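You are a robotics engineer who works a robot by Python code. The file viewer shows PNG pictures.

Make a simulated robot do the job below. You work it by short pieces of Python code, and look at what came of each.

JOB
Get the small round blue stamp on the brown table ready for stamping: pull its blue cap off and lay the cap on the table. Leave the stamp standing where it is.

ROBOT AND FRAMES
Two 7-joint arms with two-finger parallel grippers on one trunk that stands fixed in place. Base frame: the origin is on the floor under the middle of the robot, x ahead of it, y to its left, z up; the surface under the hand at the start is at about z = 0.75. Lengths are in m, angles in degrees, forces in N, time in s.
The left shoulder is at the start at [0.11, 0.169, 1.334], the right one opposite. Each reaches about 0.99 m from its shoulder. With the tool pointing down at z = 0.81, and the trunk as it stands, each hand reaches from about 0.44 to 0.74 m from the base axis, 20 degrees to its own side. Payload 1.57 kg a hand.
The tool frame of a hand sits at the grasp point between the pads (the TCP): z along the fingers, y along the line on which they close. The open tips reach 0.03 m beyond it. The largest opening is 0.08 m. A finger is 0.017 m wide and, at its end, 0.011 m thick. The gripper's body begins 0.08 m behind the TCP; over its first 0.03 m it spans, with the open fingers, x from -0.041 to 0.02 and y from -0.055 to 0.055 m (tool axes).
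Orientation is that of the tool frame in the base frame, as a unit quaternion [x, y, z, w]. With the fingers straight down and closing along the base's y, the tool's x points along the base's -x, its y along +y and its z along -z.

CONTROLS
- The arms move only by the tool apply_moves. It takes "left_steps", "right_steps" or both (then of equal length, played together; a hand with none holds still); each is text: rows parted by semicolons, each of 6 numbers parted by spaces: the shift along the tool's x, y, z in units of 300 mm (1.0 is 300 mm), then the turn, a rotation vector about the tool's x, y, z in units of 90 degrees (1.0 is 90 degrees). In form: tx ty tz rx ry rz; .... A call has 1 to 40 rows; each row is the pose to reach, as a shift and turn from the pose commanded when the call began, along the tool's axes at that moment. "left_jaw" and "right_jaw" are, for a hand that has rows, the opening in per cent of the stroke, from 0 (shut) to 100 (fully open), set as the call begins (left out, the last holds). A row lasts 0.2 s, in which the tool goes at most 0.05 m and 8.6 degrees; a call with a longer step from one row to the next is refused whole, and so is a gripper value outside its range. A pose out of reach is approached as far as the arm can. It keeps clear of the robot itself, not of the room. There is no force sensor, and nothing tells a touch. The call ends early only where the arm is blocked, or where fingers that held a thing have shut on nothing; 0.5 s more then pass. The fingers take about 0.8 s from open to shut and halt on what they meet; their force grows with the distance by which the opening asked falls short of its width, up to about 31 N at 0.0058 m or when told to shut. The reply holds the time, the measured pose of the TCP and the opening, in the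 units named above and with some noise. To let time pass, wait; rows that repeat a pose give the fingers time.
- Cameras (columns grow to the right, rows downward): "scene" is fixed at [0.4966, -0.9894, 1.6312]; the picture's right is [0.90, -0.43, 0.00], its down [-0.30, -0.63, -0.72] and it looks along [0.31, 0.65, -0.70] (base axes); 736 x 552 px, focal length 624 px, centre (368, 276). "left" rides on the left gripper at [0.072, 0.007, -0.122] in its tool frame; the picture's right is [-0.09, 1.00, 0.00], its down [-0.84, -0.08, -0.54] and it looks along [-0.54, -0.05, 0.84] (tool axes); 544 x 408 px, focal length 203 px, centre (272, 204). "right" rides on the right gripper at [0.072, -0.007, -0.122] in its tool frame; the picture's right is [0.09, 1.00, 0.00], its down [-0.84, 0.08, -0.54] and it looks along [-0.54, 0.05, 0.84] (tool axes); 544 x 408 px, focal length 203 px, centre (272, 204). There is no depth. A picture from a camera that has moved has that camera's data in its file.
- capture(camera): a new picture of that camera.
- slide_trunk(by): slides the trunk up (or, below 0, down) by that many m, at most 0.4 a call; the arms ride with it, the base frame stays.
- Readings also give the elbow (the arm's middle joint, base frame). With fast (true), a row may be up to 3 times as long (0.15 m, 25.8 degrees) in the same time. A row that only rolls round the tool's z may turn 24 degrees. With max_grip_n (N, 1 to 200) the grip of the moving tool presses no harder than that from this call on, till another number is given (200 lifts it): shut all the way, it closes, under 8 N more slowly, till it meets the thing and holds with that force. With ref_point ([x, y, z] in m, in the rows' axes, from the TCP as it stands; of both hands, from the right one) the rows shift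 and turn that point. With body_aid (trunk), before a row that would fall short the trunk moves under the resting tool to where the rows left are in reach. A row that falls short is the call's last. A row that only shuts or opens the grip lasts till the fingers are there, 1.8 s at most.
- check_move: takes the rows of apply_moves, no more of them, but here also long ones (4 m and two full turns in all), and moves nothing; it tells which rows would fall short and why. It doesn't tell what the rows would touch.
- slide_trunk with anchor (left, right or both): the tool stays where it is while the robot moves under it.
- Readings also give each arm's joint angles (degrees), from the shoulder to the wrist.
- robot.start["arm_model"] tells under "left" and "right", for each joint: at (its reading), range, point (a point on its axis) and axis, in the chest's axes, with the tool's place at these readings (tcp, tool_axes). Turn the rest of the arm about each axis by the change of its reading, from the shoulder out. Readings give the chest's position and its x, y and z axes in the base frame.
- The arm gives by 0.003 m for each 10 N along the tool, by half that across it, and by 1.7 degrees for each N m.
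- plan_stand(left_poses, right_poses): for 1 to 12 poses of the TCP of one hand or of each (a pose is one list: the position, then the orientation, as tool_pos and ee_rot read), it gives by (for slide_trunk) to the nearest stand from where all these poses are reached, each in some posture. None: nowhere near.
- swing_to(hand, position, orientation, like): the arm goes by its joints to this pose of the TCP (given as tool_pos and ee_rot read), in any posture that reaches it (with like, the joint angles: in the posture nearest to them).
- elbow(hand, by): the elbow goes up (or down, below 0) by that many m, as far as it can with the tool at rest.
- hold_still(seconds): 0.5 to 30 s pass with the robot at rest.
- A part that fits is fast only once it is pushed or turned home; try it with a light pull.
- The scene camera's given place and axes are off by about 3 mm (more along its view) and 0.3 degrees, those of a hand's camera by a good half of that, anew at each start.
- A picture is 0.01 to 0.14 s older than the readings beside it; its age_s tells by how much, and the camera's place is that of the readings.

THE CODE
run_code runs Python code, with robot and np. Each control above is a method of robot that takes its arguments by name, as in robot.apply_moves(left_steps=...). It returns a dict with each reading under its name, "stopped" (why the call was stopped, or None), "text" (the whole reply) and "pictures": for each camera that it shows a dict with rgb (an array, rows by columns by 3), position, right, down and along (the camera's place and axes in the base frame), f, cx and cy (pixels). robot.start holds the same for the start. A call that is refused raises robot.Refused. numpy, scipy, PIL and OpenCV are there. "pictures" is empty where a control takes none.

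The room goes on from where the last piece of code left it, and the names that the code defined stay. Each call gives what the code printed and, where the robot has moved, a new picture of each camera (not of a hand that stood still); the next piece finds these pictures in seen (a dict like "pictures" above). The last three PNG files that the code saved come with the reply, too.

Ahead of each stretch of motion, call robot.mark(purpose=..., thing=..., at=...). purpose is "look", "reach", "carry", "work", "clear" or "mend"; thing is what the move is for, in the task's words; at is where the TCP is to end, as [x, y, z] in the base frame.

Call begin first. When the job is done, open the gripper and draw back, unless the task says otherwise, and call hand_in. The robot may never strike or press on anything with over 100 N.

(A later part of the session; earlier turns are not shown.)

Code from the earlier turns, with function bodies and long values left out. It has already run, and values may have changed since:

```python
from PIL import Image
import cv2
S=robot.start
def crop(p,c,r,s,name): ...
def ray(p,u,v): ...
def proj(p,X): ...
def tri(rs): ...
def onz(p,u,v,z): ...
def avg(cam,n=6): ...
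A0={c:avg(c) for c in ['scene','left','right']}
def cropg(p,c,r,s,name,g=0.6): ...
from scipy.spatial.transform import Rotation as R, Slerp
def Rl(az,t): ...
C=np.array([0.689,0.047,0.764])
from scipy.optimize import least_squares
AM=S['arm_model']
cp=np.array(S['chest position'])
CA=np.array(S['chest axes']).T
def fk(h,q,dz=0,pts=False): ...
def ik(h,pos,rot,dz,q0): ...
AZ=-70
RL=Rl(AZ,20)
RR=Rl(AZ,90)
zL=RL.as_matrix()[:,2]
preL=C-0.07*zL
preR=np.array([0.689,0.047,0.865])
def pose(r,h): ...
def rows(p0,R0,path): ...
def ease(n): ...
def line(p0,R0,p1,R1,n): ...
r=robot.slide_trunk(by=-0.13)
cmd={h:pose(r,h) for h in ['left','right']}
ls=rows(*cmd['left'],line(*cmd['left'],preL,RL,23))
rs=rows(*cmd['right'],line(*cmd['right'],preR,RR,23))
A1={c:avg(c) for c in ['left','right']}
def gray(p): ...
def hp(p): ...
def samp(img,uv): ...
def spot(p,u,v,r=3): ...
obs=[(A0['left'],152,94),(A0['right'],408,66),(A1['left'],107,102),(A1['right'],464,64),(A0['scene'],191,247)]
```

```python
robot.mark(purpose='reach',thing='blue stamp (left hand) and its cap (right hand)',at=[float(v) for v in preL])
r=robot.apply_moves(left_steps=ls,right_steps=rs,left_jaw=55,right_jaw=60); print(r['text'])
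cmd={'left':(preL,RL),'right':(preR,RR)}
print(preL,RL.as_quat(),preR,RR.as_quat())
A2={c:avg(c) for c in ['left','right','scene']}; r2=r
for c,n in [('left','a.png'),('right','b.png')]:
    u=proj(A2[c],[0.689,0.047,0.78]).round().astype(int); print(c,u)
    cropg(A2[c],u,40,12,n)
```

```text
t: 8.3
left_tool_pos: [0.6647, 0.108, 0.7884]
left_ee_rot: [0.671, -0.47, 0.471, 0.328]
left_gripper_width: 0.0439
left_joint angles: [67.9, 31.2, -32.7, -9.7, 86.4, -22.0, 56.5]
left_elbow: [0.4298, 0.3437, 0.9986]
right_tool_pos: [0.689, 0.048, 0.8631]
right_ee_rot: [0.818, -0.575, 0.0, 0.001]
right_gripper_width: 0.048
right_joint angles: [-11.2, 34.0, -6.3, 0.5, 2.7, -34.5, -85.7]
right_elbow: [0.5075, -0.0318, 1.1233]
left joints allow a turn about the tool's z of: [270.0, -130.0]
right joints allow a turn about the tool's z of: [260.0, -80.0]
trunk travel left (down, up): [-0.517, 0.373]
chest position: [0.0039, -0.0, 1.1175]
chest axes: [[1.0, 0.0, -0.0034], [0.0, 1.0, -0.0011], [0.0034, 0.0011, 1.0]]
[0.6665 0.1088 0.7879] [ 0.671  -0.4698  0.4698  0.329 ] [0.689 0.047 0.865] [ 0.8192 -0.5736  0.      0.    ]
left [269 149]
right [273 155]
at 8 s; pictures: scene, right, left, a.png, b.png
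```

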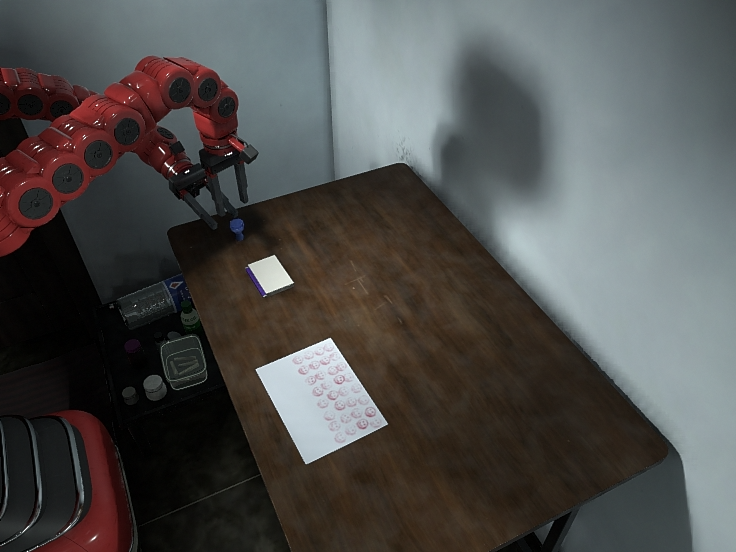

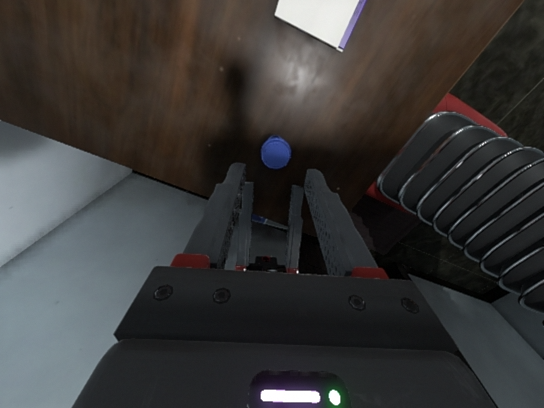

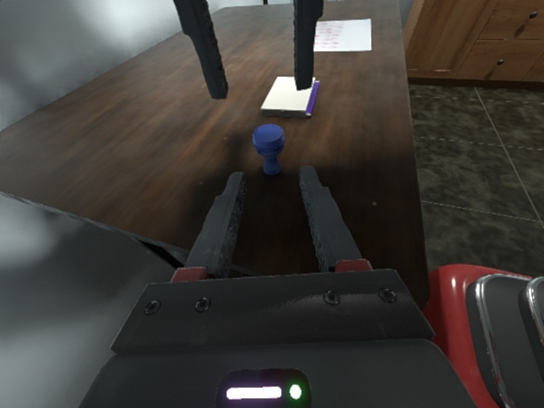

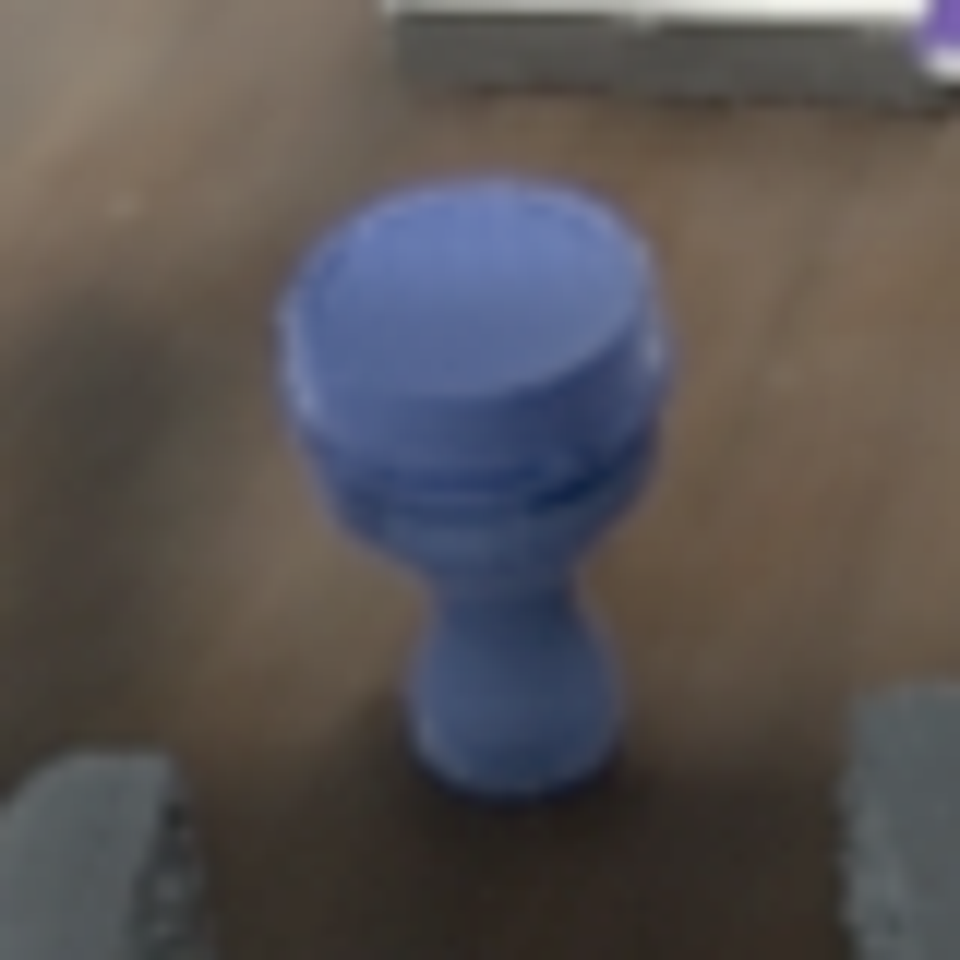

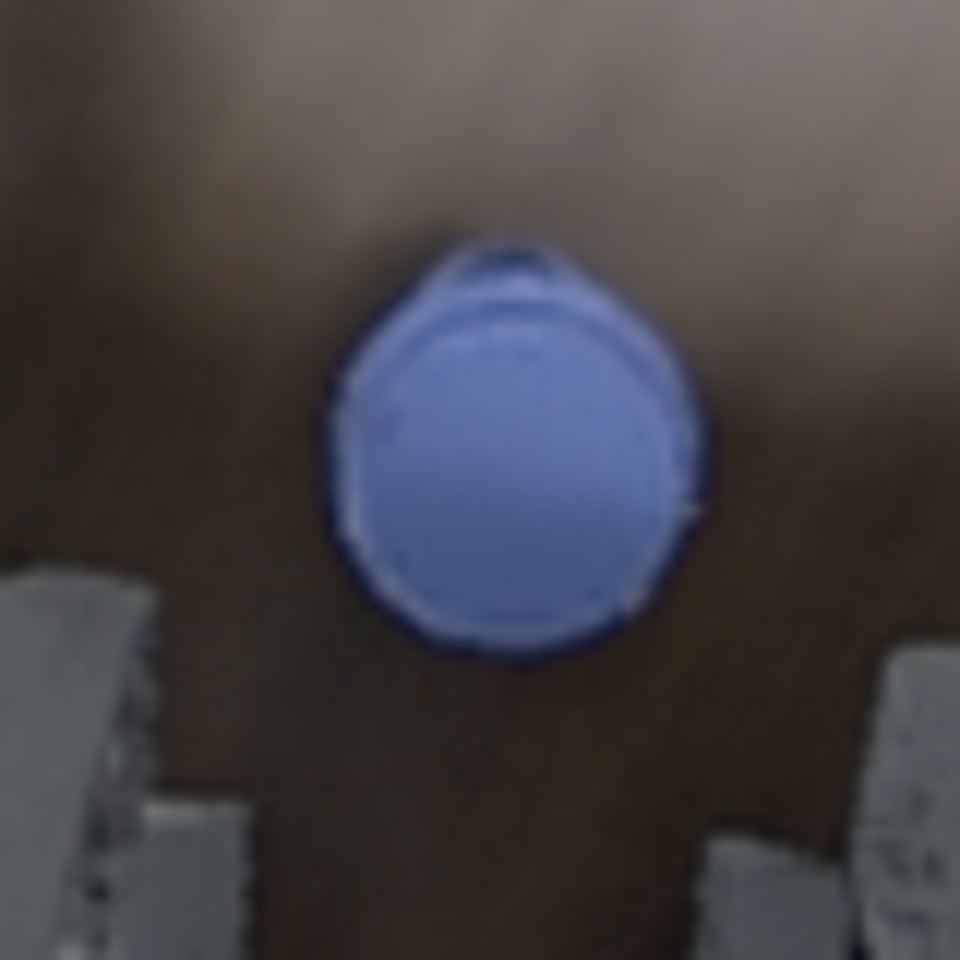

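```python
X,e=tri([ray(A2['left'],229+468/12,109+290/12),ray(A2['right'],233+515/12,115+485/12)]);print(X,e)
print(tri([ray(A2['left'],229+468/12,109+290/12),ray(A1['left'],92+310/16,152+472/16),ray(A0['left'],131+355/16,126+435/16)]))
print(tri([ray(A2['right'],233+515/12,115+485/12),ray(A1['right'],401+520/16,122+455/16),ray(A0['right'],361+428/16,102+420/16)]))
obs=[(A0['left'],152,94),(A1['left'],107,102),(A2['left'],374,203),(A0['right'],408,66),(A1['right'],464,64),(A2['right'],338,188)]
print([spot(*o) for o in obs])
for s in [obs[:3],obs[3:],obs,[obs[2],obs[5]]]: print(tri([ray(o[0],*spot(*o)) for o in s]))
def circ(c,z,rad,n=72):
    a=np.linspace(0,2*np.pi,n); return np.c_[c[0]+rad*np.cos(a),c[1]+rad*np.sin(a),np.full(n,z)]
def fingers(p,Rr,w):
    out=[]
    for s in [-1,1]:
        y0,y1=s*w/2,s*(w/2+0.011)
        out.append(p+Rr.apply([[.0085,y0,.03],[.0085,y1,.03],[-.0085,y1,.03],[-.0085,y0,.03],[.0085,y0,.03],[.0085,y0,0],[-.0085,y0,0],[-.0085,y0,.03]]))
    return out
def overlay(p,box,s,curves,name,g=0.5):
    a=(255*(p['rgb']/255.)**g).astype(np.uint8)
    im=np.array(Image.fromarray(a).crop(box).resize(((box[2]-box[0])*s,(box[3]-box[1])*s),Image.BICUBIC))
    for c in curves:
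        uv=(proj(p,c)-box[:2])*s; cv2.polylines(im,[uv.round().astype(np.int32)],False,(255,255,0),1,cv2.LINE_AA)
    Image.fromarray(im).save(name)
F=fingers(*pose(r2,'left'),r2['left_gripper_width'])+fingers(*pose(r2,'right'),r2['right_gripper_width'])
prof=[(X[2],0.0145),(X[2]-0.008,0.016),(X[2]-0.016,0.015),(0.768,0.006),(0.756,0.009)]
cv=[circ(X,z,rr) for z,rr in prof]
overlay(A2['left'],(195,70,335,200),8,F+cv,'a.png')
overlay(A2['right'],(215,120,335,220),9,F+cv,'b.png')
for h in ['left','right']:
    p,Rr=pose(r2,h); print(Rr.inv().apply(A2[h]['position']-p))
```

```text
[0.6892 0.0425 0.7936] [np.float64(0.0010892582509226608), np.float64(0.0010892582509226627)]
(array([0.6908, 0.0456, 0.7946]), [np.float64(0.0016645611104266899), np.float64(0.0009739905776364044), np.float64(0.0012580765325574774)])
(array([0.6872, 0.0419, 0.8018]), [np.float64(0.003217790329489747), np.float64(0.001314816620355031), np.float64(0.002078877231358526)])
[(np.float64(152.8447955390335), np.float64(94.23513011152417)), (np.float64(107.96559297218154), np.float64(103.00073206442168)), (np.float64(374.40938337801606), np.float64(203.60187667560322)), (np.float64(408.09369602763394), np.float64(66.72063903281521)), (np.float64(464.36471251409245), np.float64(64.58173618940248)), (np.float64(338.2102803738318), np.float64(188.67757009345794))]
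(array([0.5899, 0.0677, 0.7543]), [np.float64(0.00020809290192403378), np.float64(0.0006581246843676733), np.float64(0.00046013649240327233)])
(array([0.5878, 0.0621, 0.7551]), [np.float64(0.0018364400417176302), np.float64(0.0012218495816369375), np.float64(0.002712047977965686)])
(array([0.5883, 0.0647, 0.751 ]), [np.float64(0.0019992956879885176), np.float64(0.002021877423966453), np.float64(0.000729786853627602), np.float64(0.0023917324456674124), np.float64(0.0017917578943482271), np.float64(0.0036796436136096785)])
(array([0.5874, 0.0619, 0.7488]), [np.float64(0.0009930162955051087), np.float64(0.0009930162955049736)])
[ 0.0731  0.0064 -0.1217]
[ 0.0722 -0.0076 -0.1214]
at 8 s; pictures: a.png, b.png
```

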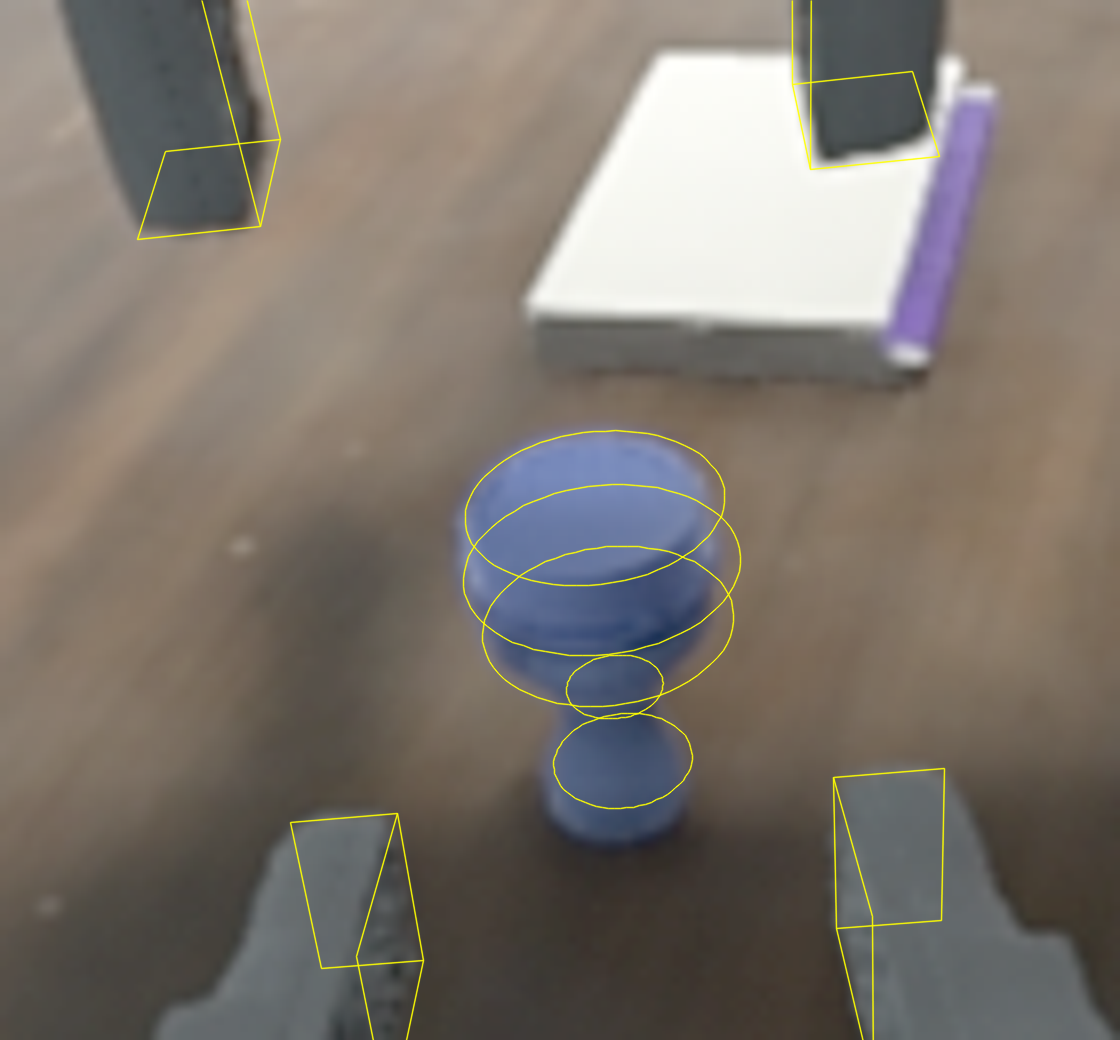

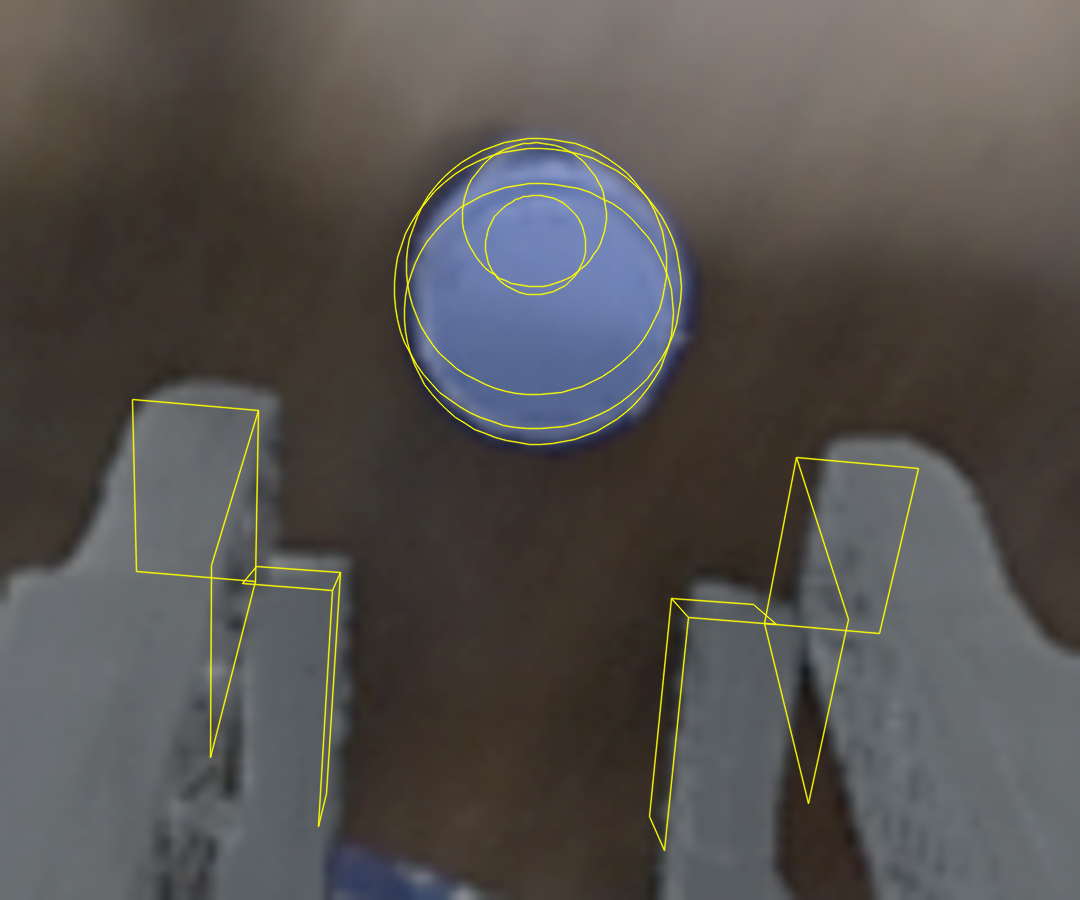

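```python
views=[('left',A0['left']),('left',A1['left']),('left',A2['left']),('right',A0['right']),('right',A1['right']),('right',A2['right'])]
pts0=[np.array([0.589,0.066,0.752])]+[onz(A2['left'],u,v,0.752) for u,v in [(225.3,138.3),(201.1,183.3)]]
tiles=[];OBS=[]
for j,Pt in enumerate(pts0):
    row=[]
    for i,(h,p) in enumerate(views):
        u,v=proj(p,Pt).astype(int); g=hp(p)[v-4:v+5,u-4:u+5]; k=np.unravel_index(g.argmax(),g.shape); u+=k[1]-4;v+=k[0]-4
        s=spot(p,u,v,2); OBS.append((j,i,s)); 
        t=p['rgb'][v-8:v+9,u-8:u+9].astype(float); t=(t-t.min())/(t.max()-t.min())*255
        row.append(cv2.resize(t.astype(np.uint8),(170,170),interpolation=cv2.INTER_NEAREST))
        print(j,i,np.array(s),np.array(s)-proj(p,Pt))
    tiles.append(np.hstack(row))
Image.fromarray(np.vstack(tiles)).save('a.png')
overlay(A2['left'],(130,270,430,330),4,[],'b.png');overlay(A2['right'],(130,270,430,330),4,[],'c.png')
```

```text
0 0 [152.8364  94.1997] [0.3833 0.5496]
0 1 [107.968  102.9926] [0.9206 0.6261]
0 2 [374.4653 203.6455] [-0.1621 -0.7494]
0 3 [408.0559  66.7297] [ 0.2417 -1.9618]
0 4 [464.3094  64.6151] [ 0.6575 -1.3481]
0 5 [338.1969 188.6788] [ 2.9022 -2.9469]
1 0 [159.0472 178.7788] [0.9445 0.9909]
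1 1 [127.2239 208.6982] [1.5291 0.536 ]
1 2 [225.2168 138.2547] [-0.101  -0.0782]
1 3 [347.3919 157.1081] [-0.1874 -0.4844]
1 4 [370.6081 182.8991] [-0.0287  0.0686]
1 5 [221.5312  69.7378] [ 0.9307 -5.4319]
2 0 [188.1062 172.5656] [0.8941 1.1791]
2 1 [163.9313 201.6291] [1.4407 0.9656]
2 2 [201.0403 183.121 ] [-0.0804 -0.208 ]
2 3 [381.2203 156.2524] [-0.1727 -0.2072]
2 4 [414.8008 181.7751] [-0.1658  0.3415]
2 5 [209.305  145.3163] [ 0.2581 -4.0612]
at 8 s; pictures: a.png, b.png, c.png
```

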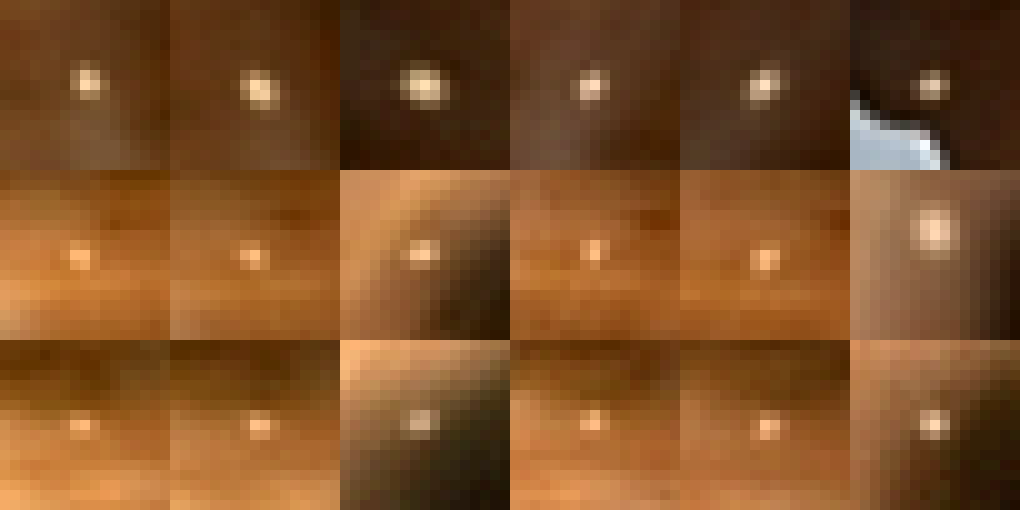

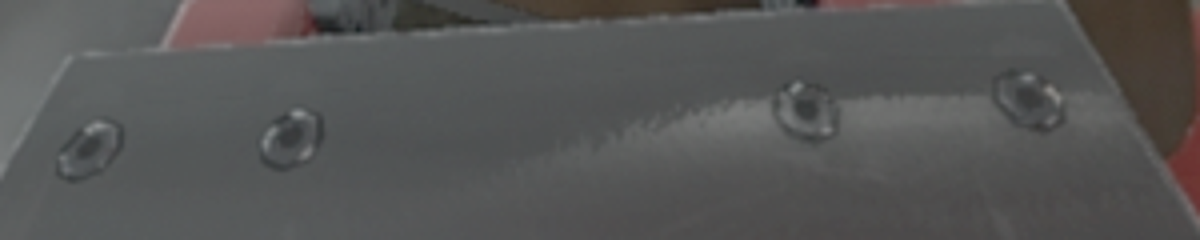

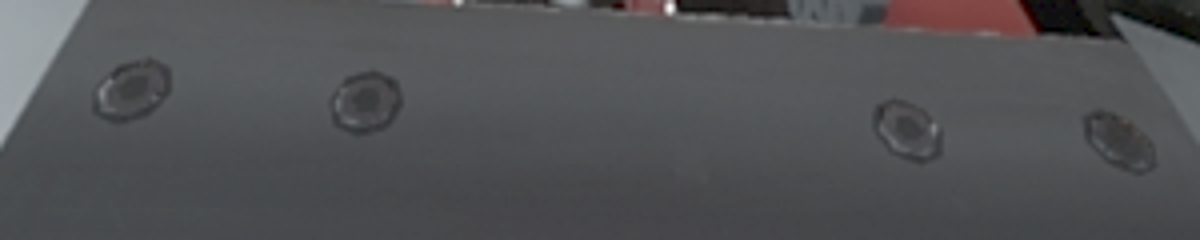

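```python
OBS=[(j,i,s) if (j,i)!=(1,5) else (j,i,spot(A2['right'],221,68,3)) for j,i,s in OBS]
capobs=[(0,(131+355/16,126+435/16)),(1,(92+310/16,152+472/16)),(2,(229+468/12,109+290/12)),(3,(361+428/16,102+420/16)),(4,(401+520/16,122+455/16)),(5,(233+515/12,115+487/12))]
# nominal mounts
MN={}
for h,sg in [('left',1),('right',-1)]:
    Ms=[];ts=[]
    for rr,p in [(S,A0[h]),(r2,A2[h])]:
        pp,Rr=pose(rr,h); Ms.append(Rr.inv()*R.from_matrix(np.c_[p['right'],p['down'],p['along']])); ts.append(Rr.inv().apply(p['position']-pp))
    MN[h]=(np.mean(ts,0),R.concatenate(Ms).mean().as_matrix()); print(h,MN[h])
Dm=np.diag([1,-1,1.]); Ml=(MN['left'][1]+Dm@MN['right'][1]@np.diag([-1,1,1.]))/2
MN={'left':(np.array([.072,.007,-.122]),Ml),'right':(np.array([.072,-.007,-.122]),Dm@Ml@np.diag([-1,1,1.]))}
def mk(t,M,f=202.8): return dict(position=t,right=M[:,0],down=M[:,1],along=M[:,2],f=f,cx=272.,cy=204.)
def corr(p,d):
    M=np.c_[p['right'],p['down'],p['along']]; q=dict(p); q['position']=p['position']+M@d[:3]
    M=M@R.from_rotvec(d[3:]).as_matrix(); q['right'],q['down'],q['along']=M.T; return q
scr={'left':np.array([(90,150),(291,139),(806,111),(1029,100)])/4+[130,270],'right':np.array([(133,91),(367,102),(908,130),(1120,142)])/4+[130,270]}
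own={'left':np.array([(398,812),(838,772)])/8+[195,70],'right':np.array([(279,388),(833,436)])/9+[215,120]}
oth={'left':np.array([(820,163),(246,221)])/8+[195,70],'right':np.array([(694,580),(349,556)])/9+[215,120]}
W={'left':0.044,'right':0.048}
def toolpose(p,h):
    M=np.c_[p['right'],p['down'],p['along']]@MN[h][1].T; return p['position']-M@MN[h][0],R.from_matrix(M)
def res(x):
    d={'left':x[:6],'right':x[6:12]}; zt=x[12]; sp=x[13:19].reshape(3,2); cap=x[19:22]; sx,sz,y1,y2,tz=x[22:27]; dv=x[27:45].reshape(6,3)
    V=[corr(p,d[h]+np.r_[dv[i],0,0,0]) for i,(h,p) in enumerate(views)]
    o=[x[:3]/.0018,x[3:6]/.003,x[6:9]/.0018,x[9:12]/.003,dv.ravel()/0.0003,[(tz-.03)/.001,(sx-0.013)/0.01]]
    for j,i,s in OBS: o.append((proj(V[i],np.r_[sp[j],zt])-s)/0.25)
    for i,s in capobs: o.append((proj(V[i],cap)-s)/0.5)
    for h in d:
        c=corr(mk(*MN[h]),d[h])
        o.append(((proj(c,[[sx,y,sz] for y in (-y2,-y1,y1,y2)])-scr[h])/0.5).ravel())
        o.append(((proj(c,[[.0085,s*W[h]/2,tz] for s in (-1,1)])-own[h])/0.7).ravel())
        g='right' if h=='left' else 'left'; pp,Rr=toolpose(A2[g],g)
        o.append(((proj(V[2 if h=='left' else 5],pp+Rr.apply([[-.0085 if h=='left' else -.0085,s*W[g]/2,tz] for s in (-1,1)]))-oth[h])/1.2).ravel())
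    return np.concatenate(o)
x0=np.r_[np.zeros(12),.752,np.array(pts0)[:,:2].ravel(),X,.013,-.09,.02,.036,.03,np.zeros(18)]
sol=least_squares(res,x0,x_scale=0.001); x=sol.x; sd=np.sqrt(np.diag(np.linalg.inv(sol.jac.T@sol.jac)))
print('rms',np.sqrt((sol.fun**2).mean())); print(x[:6],x[6:12],'table',x[12],sd[12],'cap',x[19:22],sd[19:22],x[22:27]); print(sol.fun.round(1))
D={'left':x[:6],'right':x[6:12]}; ZT=x[12]; X=x[19:22]
for h in D: print(h,toolpose(A2[h],h)[0],pose(r2,h)[0],cmd[h][0])
F=fingers(*toolpose(A2['left'],'left'),.044)+fingers(*toolpose(A2['right'],'right'),.048)
prof=[(X[2],0.014),(X[2]-0.008,0.0148),(X[2]-0.015,0.014),(0.767,0.006),(ZT+0.002,0.009)]
cv=[circ(X,z,rr) for z,rr in prof]
overlay(corr(A2['left'],D['left']),(195,70,335,200),8,F+cv,'a.png')
overlay(corr(A2['right'],D['right']),(215,120,335,220),9,F+cv,'b.png')
overlay(corr(A1['right'],D['right']),(401,122,451,172),16,cv,'c.png')
```

```text
left (array([ 0.0721,  0.0071, -0.1222]), array([[-0.0906, -0.8365, -0.5404],
       [ 0.9959, -0.0747, -0.0513],
       [ 0.0026, -0.5428,  0.8399]]))
right (array([ 0.072 , -0.0073, -0.1215]), array([[ 0.0929, -0.8359, -0.541 ],
       [ 0.9957,  0.0782,  0.0502],
       [ 0.0003, -0.5434,  0.8395]]))
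rms 8.831291574321334
[-0.0007  0.0009 -0.007   0.0018  0.0035 -0.0017] [-0.0034  0.0028 -0.0036 -0.0036  0.003  -0.0032] table 0.7527082630955346 0.00043740091279694746 cap [0.6892 0.0459 0.7982] [0.0003 0.0004 0.0005] [ 0.019  -0.0936  0.0191  0.0347  0.0295]
[ -0.4   0.5  -3.9   0.6   1.2  -0.6  -1.9   1.5  -2.   -1.2   1.   -1.1   0.5   0.2   0.    1.7   0.1   0.3  -1.4  -0.3  -1.8   0.3   0.9  -0.3  -1.9  -2.   -0.3   1.4   3.1   0.9  -0.5   0.6   0.6
  -0.9   1.4  -2.   -3.2  -2.5   1.   -0.7   0.3  -2.3  -0.1  -0.   -0.7   1.2  -0.4   1.9   0.4   1.2  -0.9   1.1  -1.8   0.2   0.9   1.6   0.8   0.8   1.2   0.7   1.1  -1.    0.3   0.7  -0.4   0.
   0.5   0.6   0.3  -0.7  -0.2   0.3   0.5  -0.2  -0.1   1.1  -1.7  -0.   -0.1   1.6  -0.2  -0.3   0.7  -0.1   0.5   0.4  -0.6   0.1   0.2  -0.6  -3.2   0.3 -56.1  10.4  58.   -1.1  -0.3  -1.    0.
  -0.1   0.2   0.7   0.1   0.5   2.   -1.4  -2.4  -1.5 -31.4  -3.5  31.    1.2]
left [0.6655 0.1075 0.7894] [0.6647 0.108  0.7884] [0.6665 0.1088 0.7879]
right [0.6894 0.0481 0.8626] [0.689  0.048  0.8631] [0.689 0.047 0.865]
at 8 s; pictures: a.png, b.png, c.png
```

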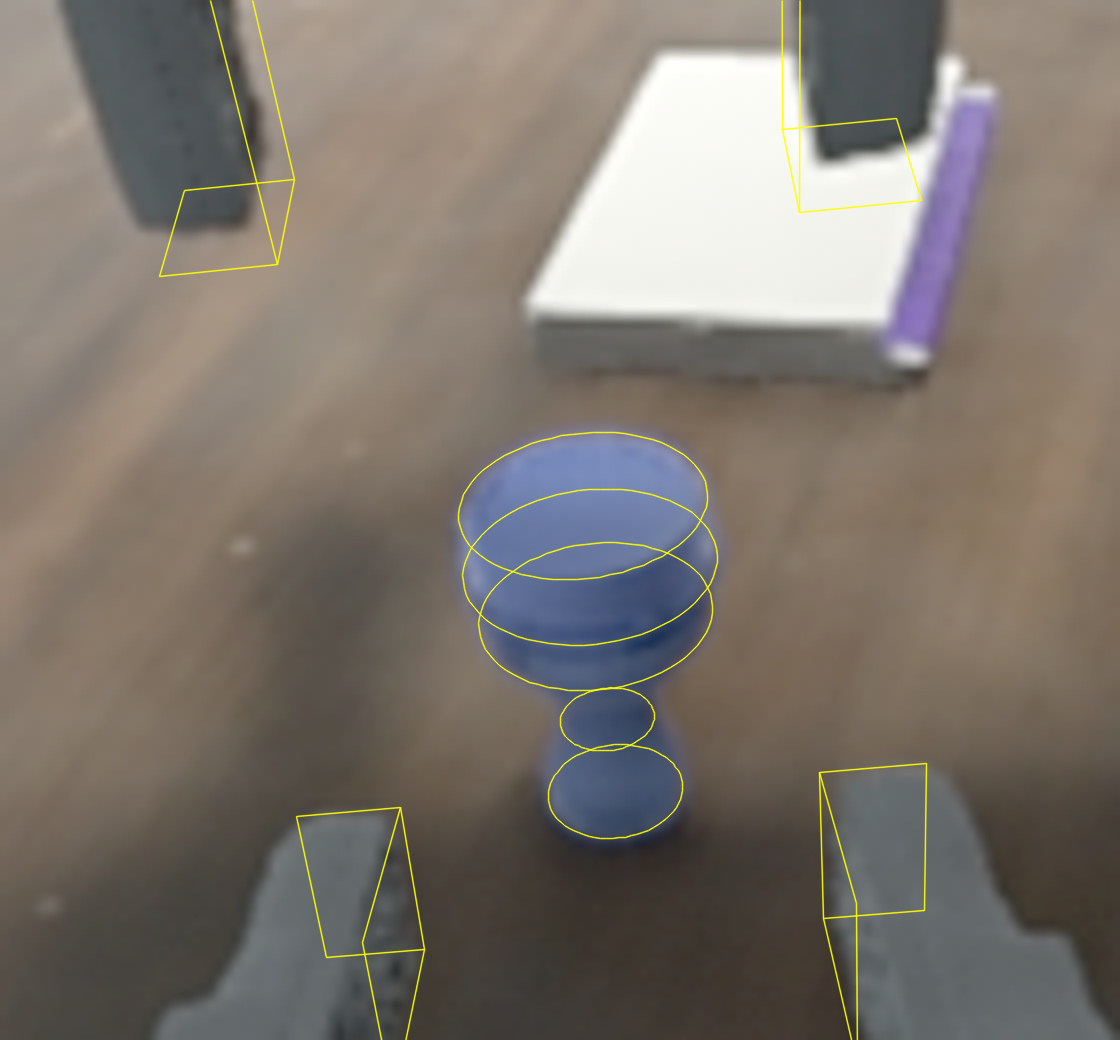

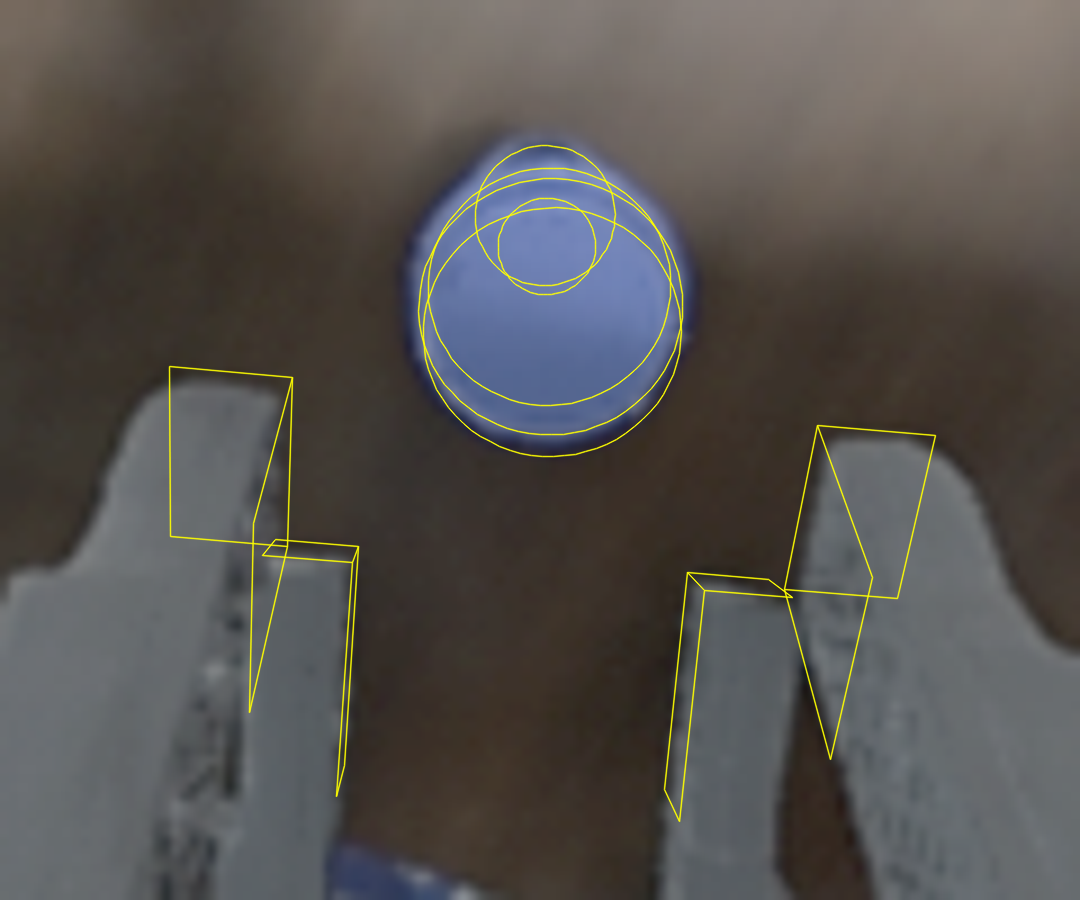

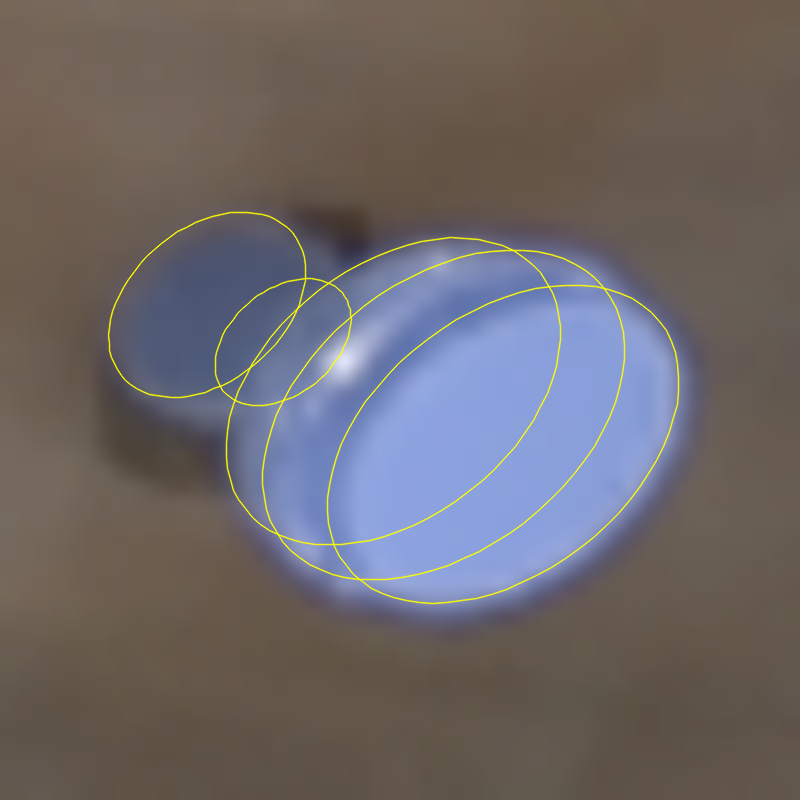

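```python
oth={h:oth[h][::-1] for h in oth}
sol=least_squares(res,x0,x_scale=0.001); x=sol.x; sd=np.sqrt(np.diag(np.linalg.inv(sol.jac.T@sol.jac)))
print('rms',np.sqrt((sol.fun**2).mean())); print(x[:6],x[6:12],'table',x[12],sd[12],'cap',x[19:22],sd[19:22],x[22:27]); print(sol.fun.round(1))
D={'left':x[:6],'right':x[6:12]}; ZT=x[12]; X=x[19:22]
prof=[(X[2],0.0135),(X[2]-0.007,0.0148),(X[2]-0.015,0.0135),(ZT+0.017,0.006),(ZT+0.007,0.0093),(ZT+0.001,0.0085)]
cv=[circ(X,z,rr) for z,rr in prof]
overlay(corr(A2['left'],D['left']),(195,70,335,200),8,F+cv,'a.png')
overlay(corr(A2['right'],D['right']),(215,120,335,220),9,F+cv,'b.png')
B=avg('left',24); t=B['rgb'][118:182,240:300].astype(float); t=np.clip((t-10)/(130-10),0,1)**0.8*255
Image.fromarray(t.astype(np.uint8)).resize((900,960),Image.LANCZOS).save('c.png')
```

```text
rms 0.5537986386936133
[-0.0003 -0.0004 -0.0011 -0.0012 -0.0023  0.0009] [-0.003   0.0016  0.0017 -0.0005  0.002  -0.0002] table 0.7507068454491802 0.0004338952012662058 cap [0.6899 0.0451 0.7956] [0.0003 0.0004 0.0005] [ 0.0193 -0.0898  0.0182  0.0332  0.0289]
[-0.2 -0.2 -0.6 -0.4 -0.8  0.3 -1.7  0.9  0.9 -0.2  0.7 -0.1  0.1 -0.6 -0.  -0.2  0.5 -0.1  0.2  0.5  0.5  0.6  1.2  0.3 -0.2 -1.6 -0.6 -0.6  0.1 -0.2 -1.1  0.6  0.   0.3  0.1  0.2  0.1 -0.2  0.3
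  1.   0.  -1.  -0.1 -0.1 -0.1 -0.4 -0.   0.7  0.3  0.7  0.2  0.5 -0.1 -0.2  0.  -0.2  0.  -0.6 -0.2 -0.2 -0.2 -0.2  0.5  0.1  0.5 -0.5 -0.5 -0.5  0.3 -1.  -0.5  0.2 -0.2 -0.2  0.   0.8 -1.1 -0.5
 -0.1  0.9 -0.4 -0.4  0.2 -0.2  0.4  0.4  0.1  0.1 -0.4 -0.3 -0.9  0.   1.6  0.6 -1.2  0.5  0.2 -0.4  0.2  0.2  0.   0.4 -0.2 -0.1  0.1  0.2 -1.2  0.1  0.4  0.8 -0.4  1. ]
at 8 s; pictures: a.png, b.png, c.png
```

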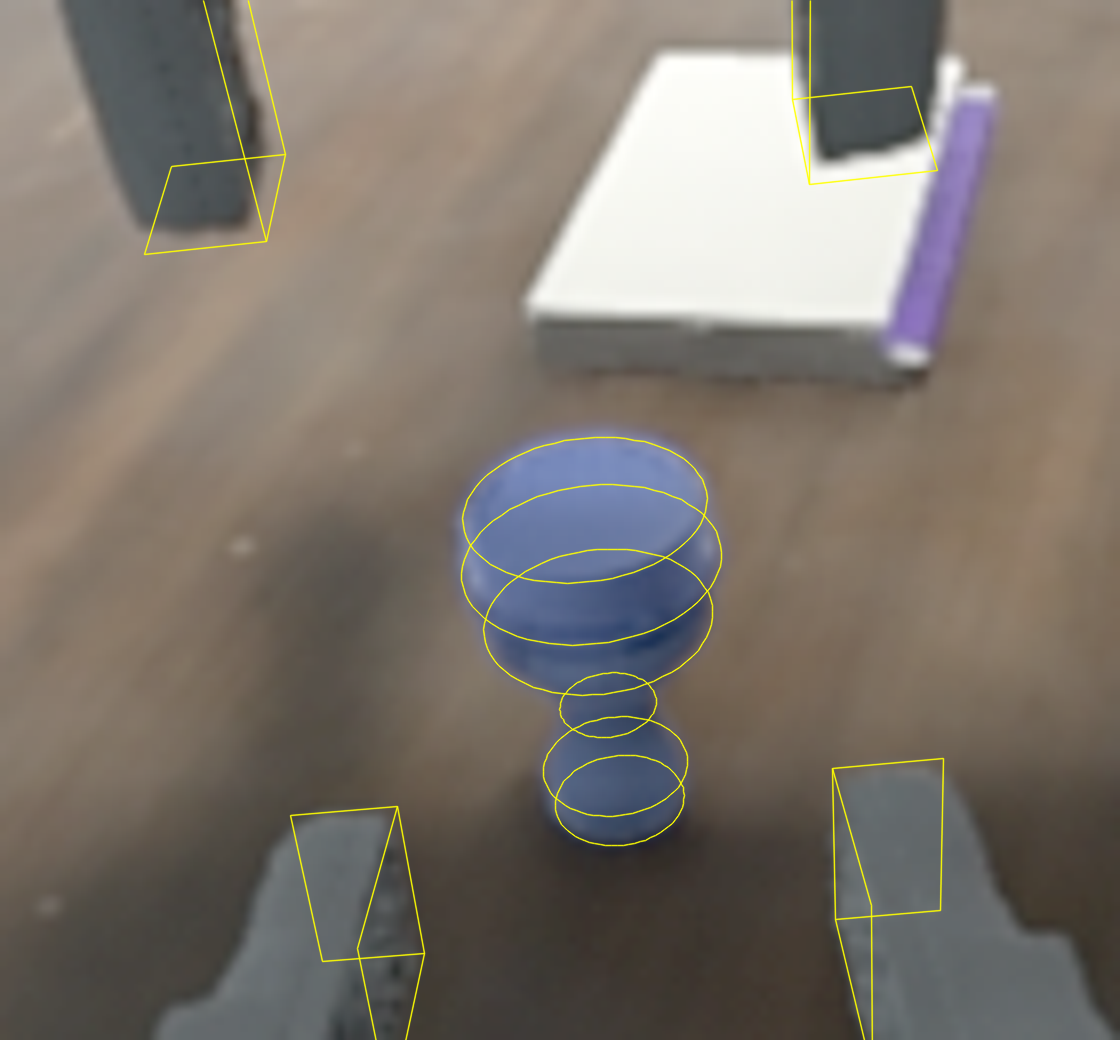

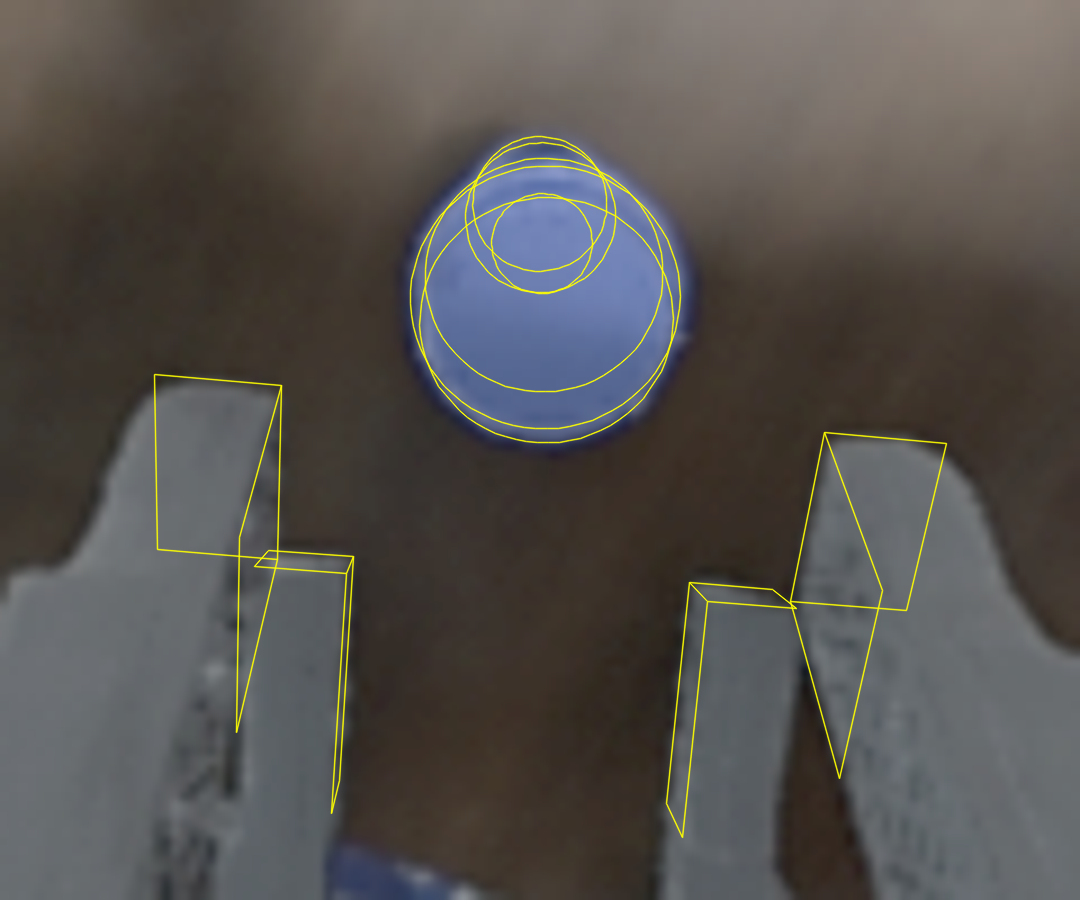

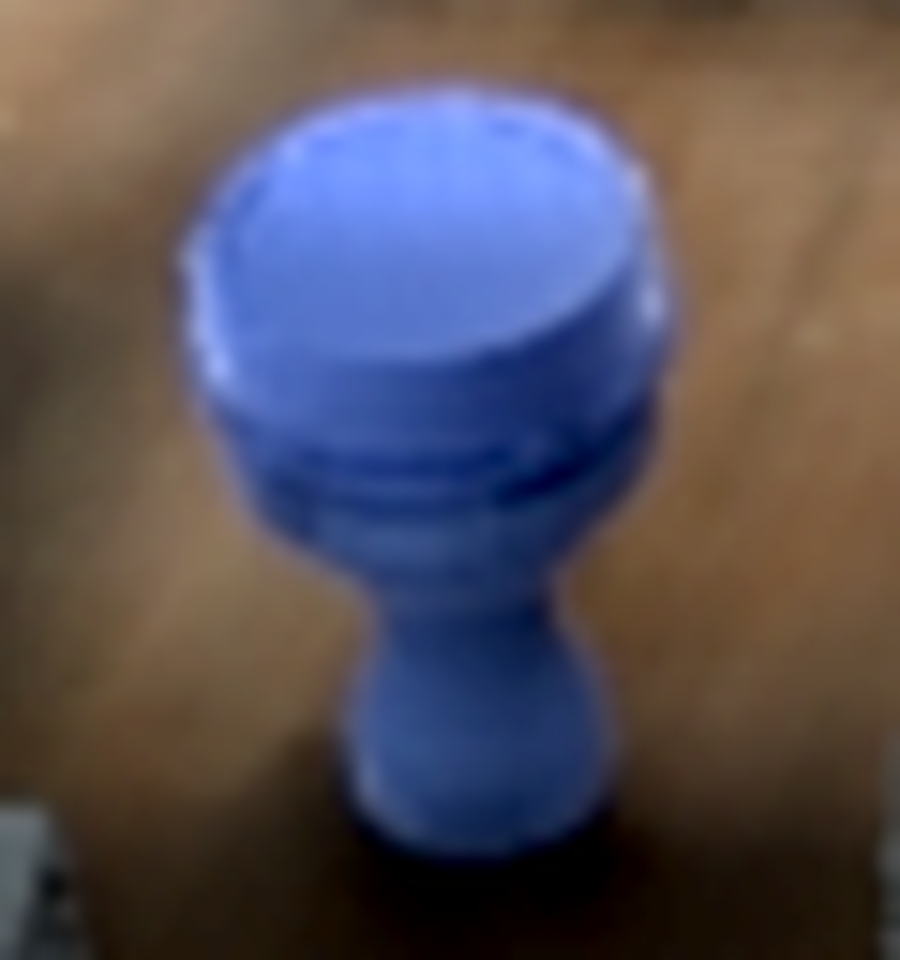

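```python
Bc=corr(B,D['left']); a=B['rgb'].astype(np.float32); bl=a[...,2]-a[...,0]
print(bl[165,258:286].round()); print(bl[140,248:292].round())
c0=onz(Bc,229+468/12,109+290/12,X[2]); print(c0, toolpose(B,'left')[0])
for z in np.arange(0,0.047,0.002):
    best=0
    for rr in np.arange(0.002,0.02,0.0002):
        v=samp(bl,proj(Bc,circ(c0,ZT+z,rr))[None])
        if np.percentile(v,6)>(14 if z<0.028 else 22): best=rr
    print(round(z,3),round(best,4))
```

```text
[-19. -18. -17. -13.  -2.  15.  30.  38.  38.  37.  36.  35.  33.  32.  31.  30.  29.  28.  29.  28.  26.  18.   4.  -9. -15. -17. -17. -18.]
[-14. -15. -12.  -1.  20.  43.  58.  62.  62.  61.  59.  59.  58.  58.  58.  59.  58.  58.  57.  58.  57.  57.  55.  54.  52.  50.  47.  44.  40.  37.  36.  34.  35.  35.  35.  30.  14.  -6. -22.
 -28. -29. -29. -28. -27.]
[0.6899 0.045  0.7956] [0.6655 0.1075 0.7894]
0.0 0.0064
0.002 0.008
0.004 0.0082
0.006 0.008
0.008 0.0076
0.01 0.0066
0.012 0.0056
0.014 0.005
0.016 0.0048
0.018 0.005
0.02 0.0058
0.022 0.0068
0.024 0.008
0.026 0.0094
0.028 0.0094
0.03 0.0108
0.032 0.0118
0.034 0.0128
0.036 0.0136
0.038 0.0138
0.04 0.0138
0.042 0.0136
0.044 0.0134
0.046 0.0124
at 8 s; pictures: none, as the robot has not moved
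```

```python
cur={h:toolpose(avg(h,12),h) for h in ['left','right']}
G=np.array([X[0],X[1],ZT+0.013]); gL=G-0.0205*zL
print(cur['left'][0],gL,np.degrees((cur['left'][1].inv()*RL).as_rotvec()))
robot.mark(purpose='reach',thing='blue stamp',at=[float(v) for v in gL])
r=robot.apply_moves(left_steps=rows(cur['left'][0],RL,line(cur['left'][0],RL,gL,RL,7)),left_jaw=40); print(r['text'])
def look(n=10):
    A={c:avg(c,n) for c in ['left','right']}; T={h:toolpose(A[h],h) for h in A}
    for h in T: print(h,T[h][0],np.degrees((T[h][1].inv()*(RL if h=='left' else RR)).as_rotvec()))
    return {h:corr(A[h],D[h]) for h in A},T
A3,T3=look()
prof=[(X[2],0.0135),(X[2]-0.007,0.0145),(ZT+0.005,0.0085)]
cv=[circ(X,z,rr) for z,rr in prof]
F=fingers(*T3['left'],r['left_gripper_width'])+fingers(*T3['right'],r['right_gripper_width'])
overlay(A3['left'],(205,105,335,235),8,F+cv,'a.png')
overlay(A3['right'],(225,110,325,200),10,F+cv,'b.png')
print(T3['left'][1].inv().apply(G-T3['left'][0]))
```

```text
[0.6655 0.1075 0.7894] [0.6833 0.0632 0.7707] [-0.1933 -0.066   0.0255]
t: 10.1
left_tool_pos: [0.6839, 0.0634, 0.7713]
left_ee_rot: [0.671, -0.469, 0.47, 0.329]
left_gripper_width: 0.0322
left_joint angles: [59.6, 29.2, -29.7, -8.9, 83.0, -20.4, 57.8]
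left_elbow: [0.4489, 0.3135, 0.974]
right_tool_pos: [0.689, 0.048, 0.8631]
right_ee_rot: [0.818, -0.575, 0.0, 0.001]
right_gripper_width: 0.048
right_joint angles: [-11.2, 34.0, -6.3, 0.5, 2.7, -34.5, -85.7]
right_elbow: [0.5075, -0.0318, 1.1233]
left joints allow a turn about the tool's z of: [270.0, -130.0]
trunk travel left (down, up): [-0.517, 0.373]
chest position: [0.004, -0.0002, 1.1175]
chest axes: [[1.0, 0.0, -0.0035], [0.0, 1.0, -0.0009], [0.0035, 0.0009, 1.0]]
left [0.6835 0.0628 0.7709] [ 0.0673 -0.0569 -0.0101]
right [0.6894 0.048  0.8625] [ 0.079   0.0172 -0.0993]
[-0.0004 -0.      0.0201]
at 10 s; pictures: scene, left, a.png, b.png
```

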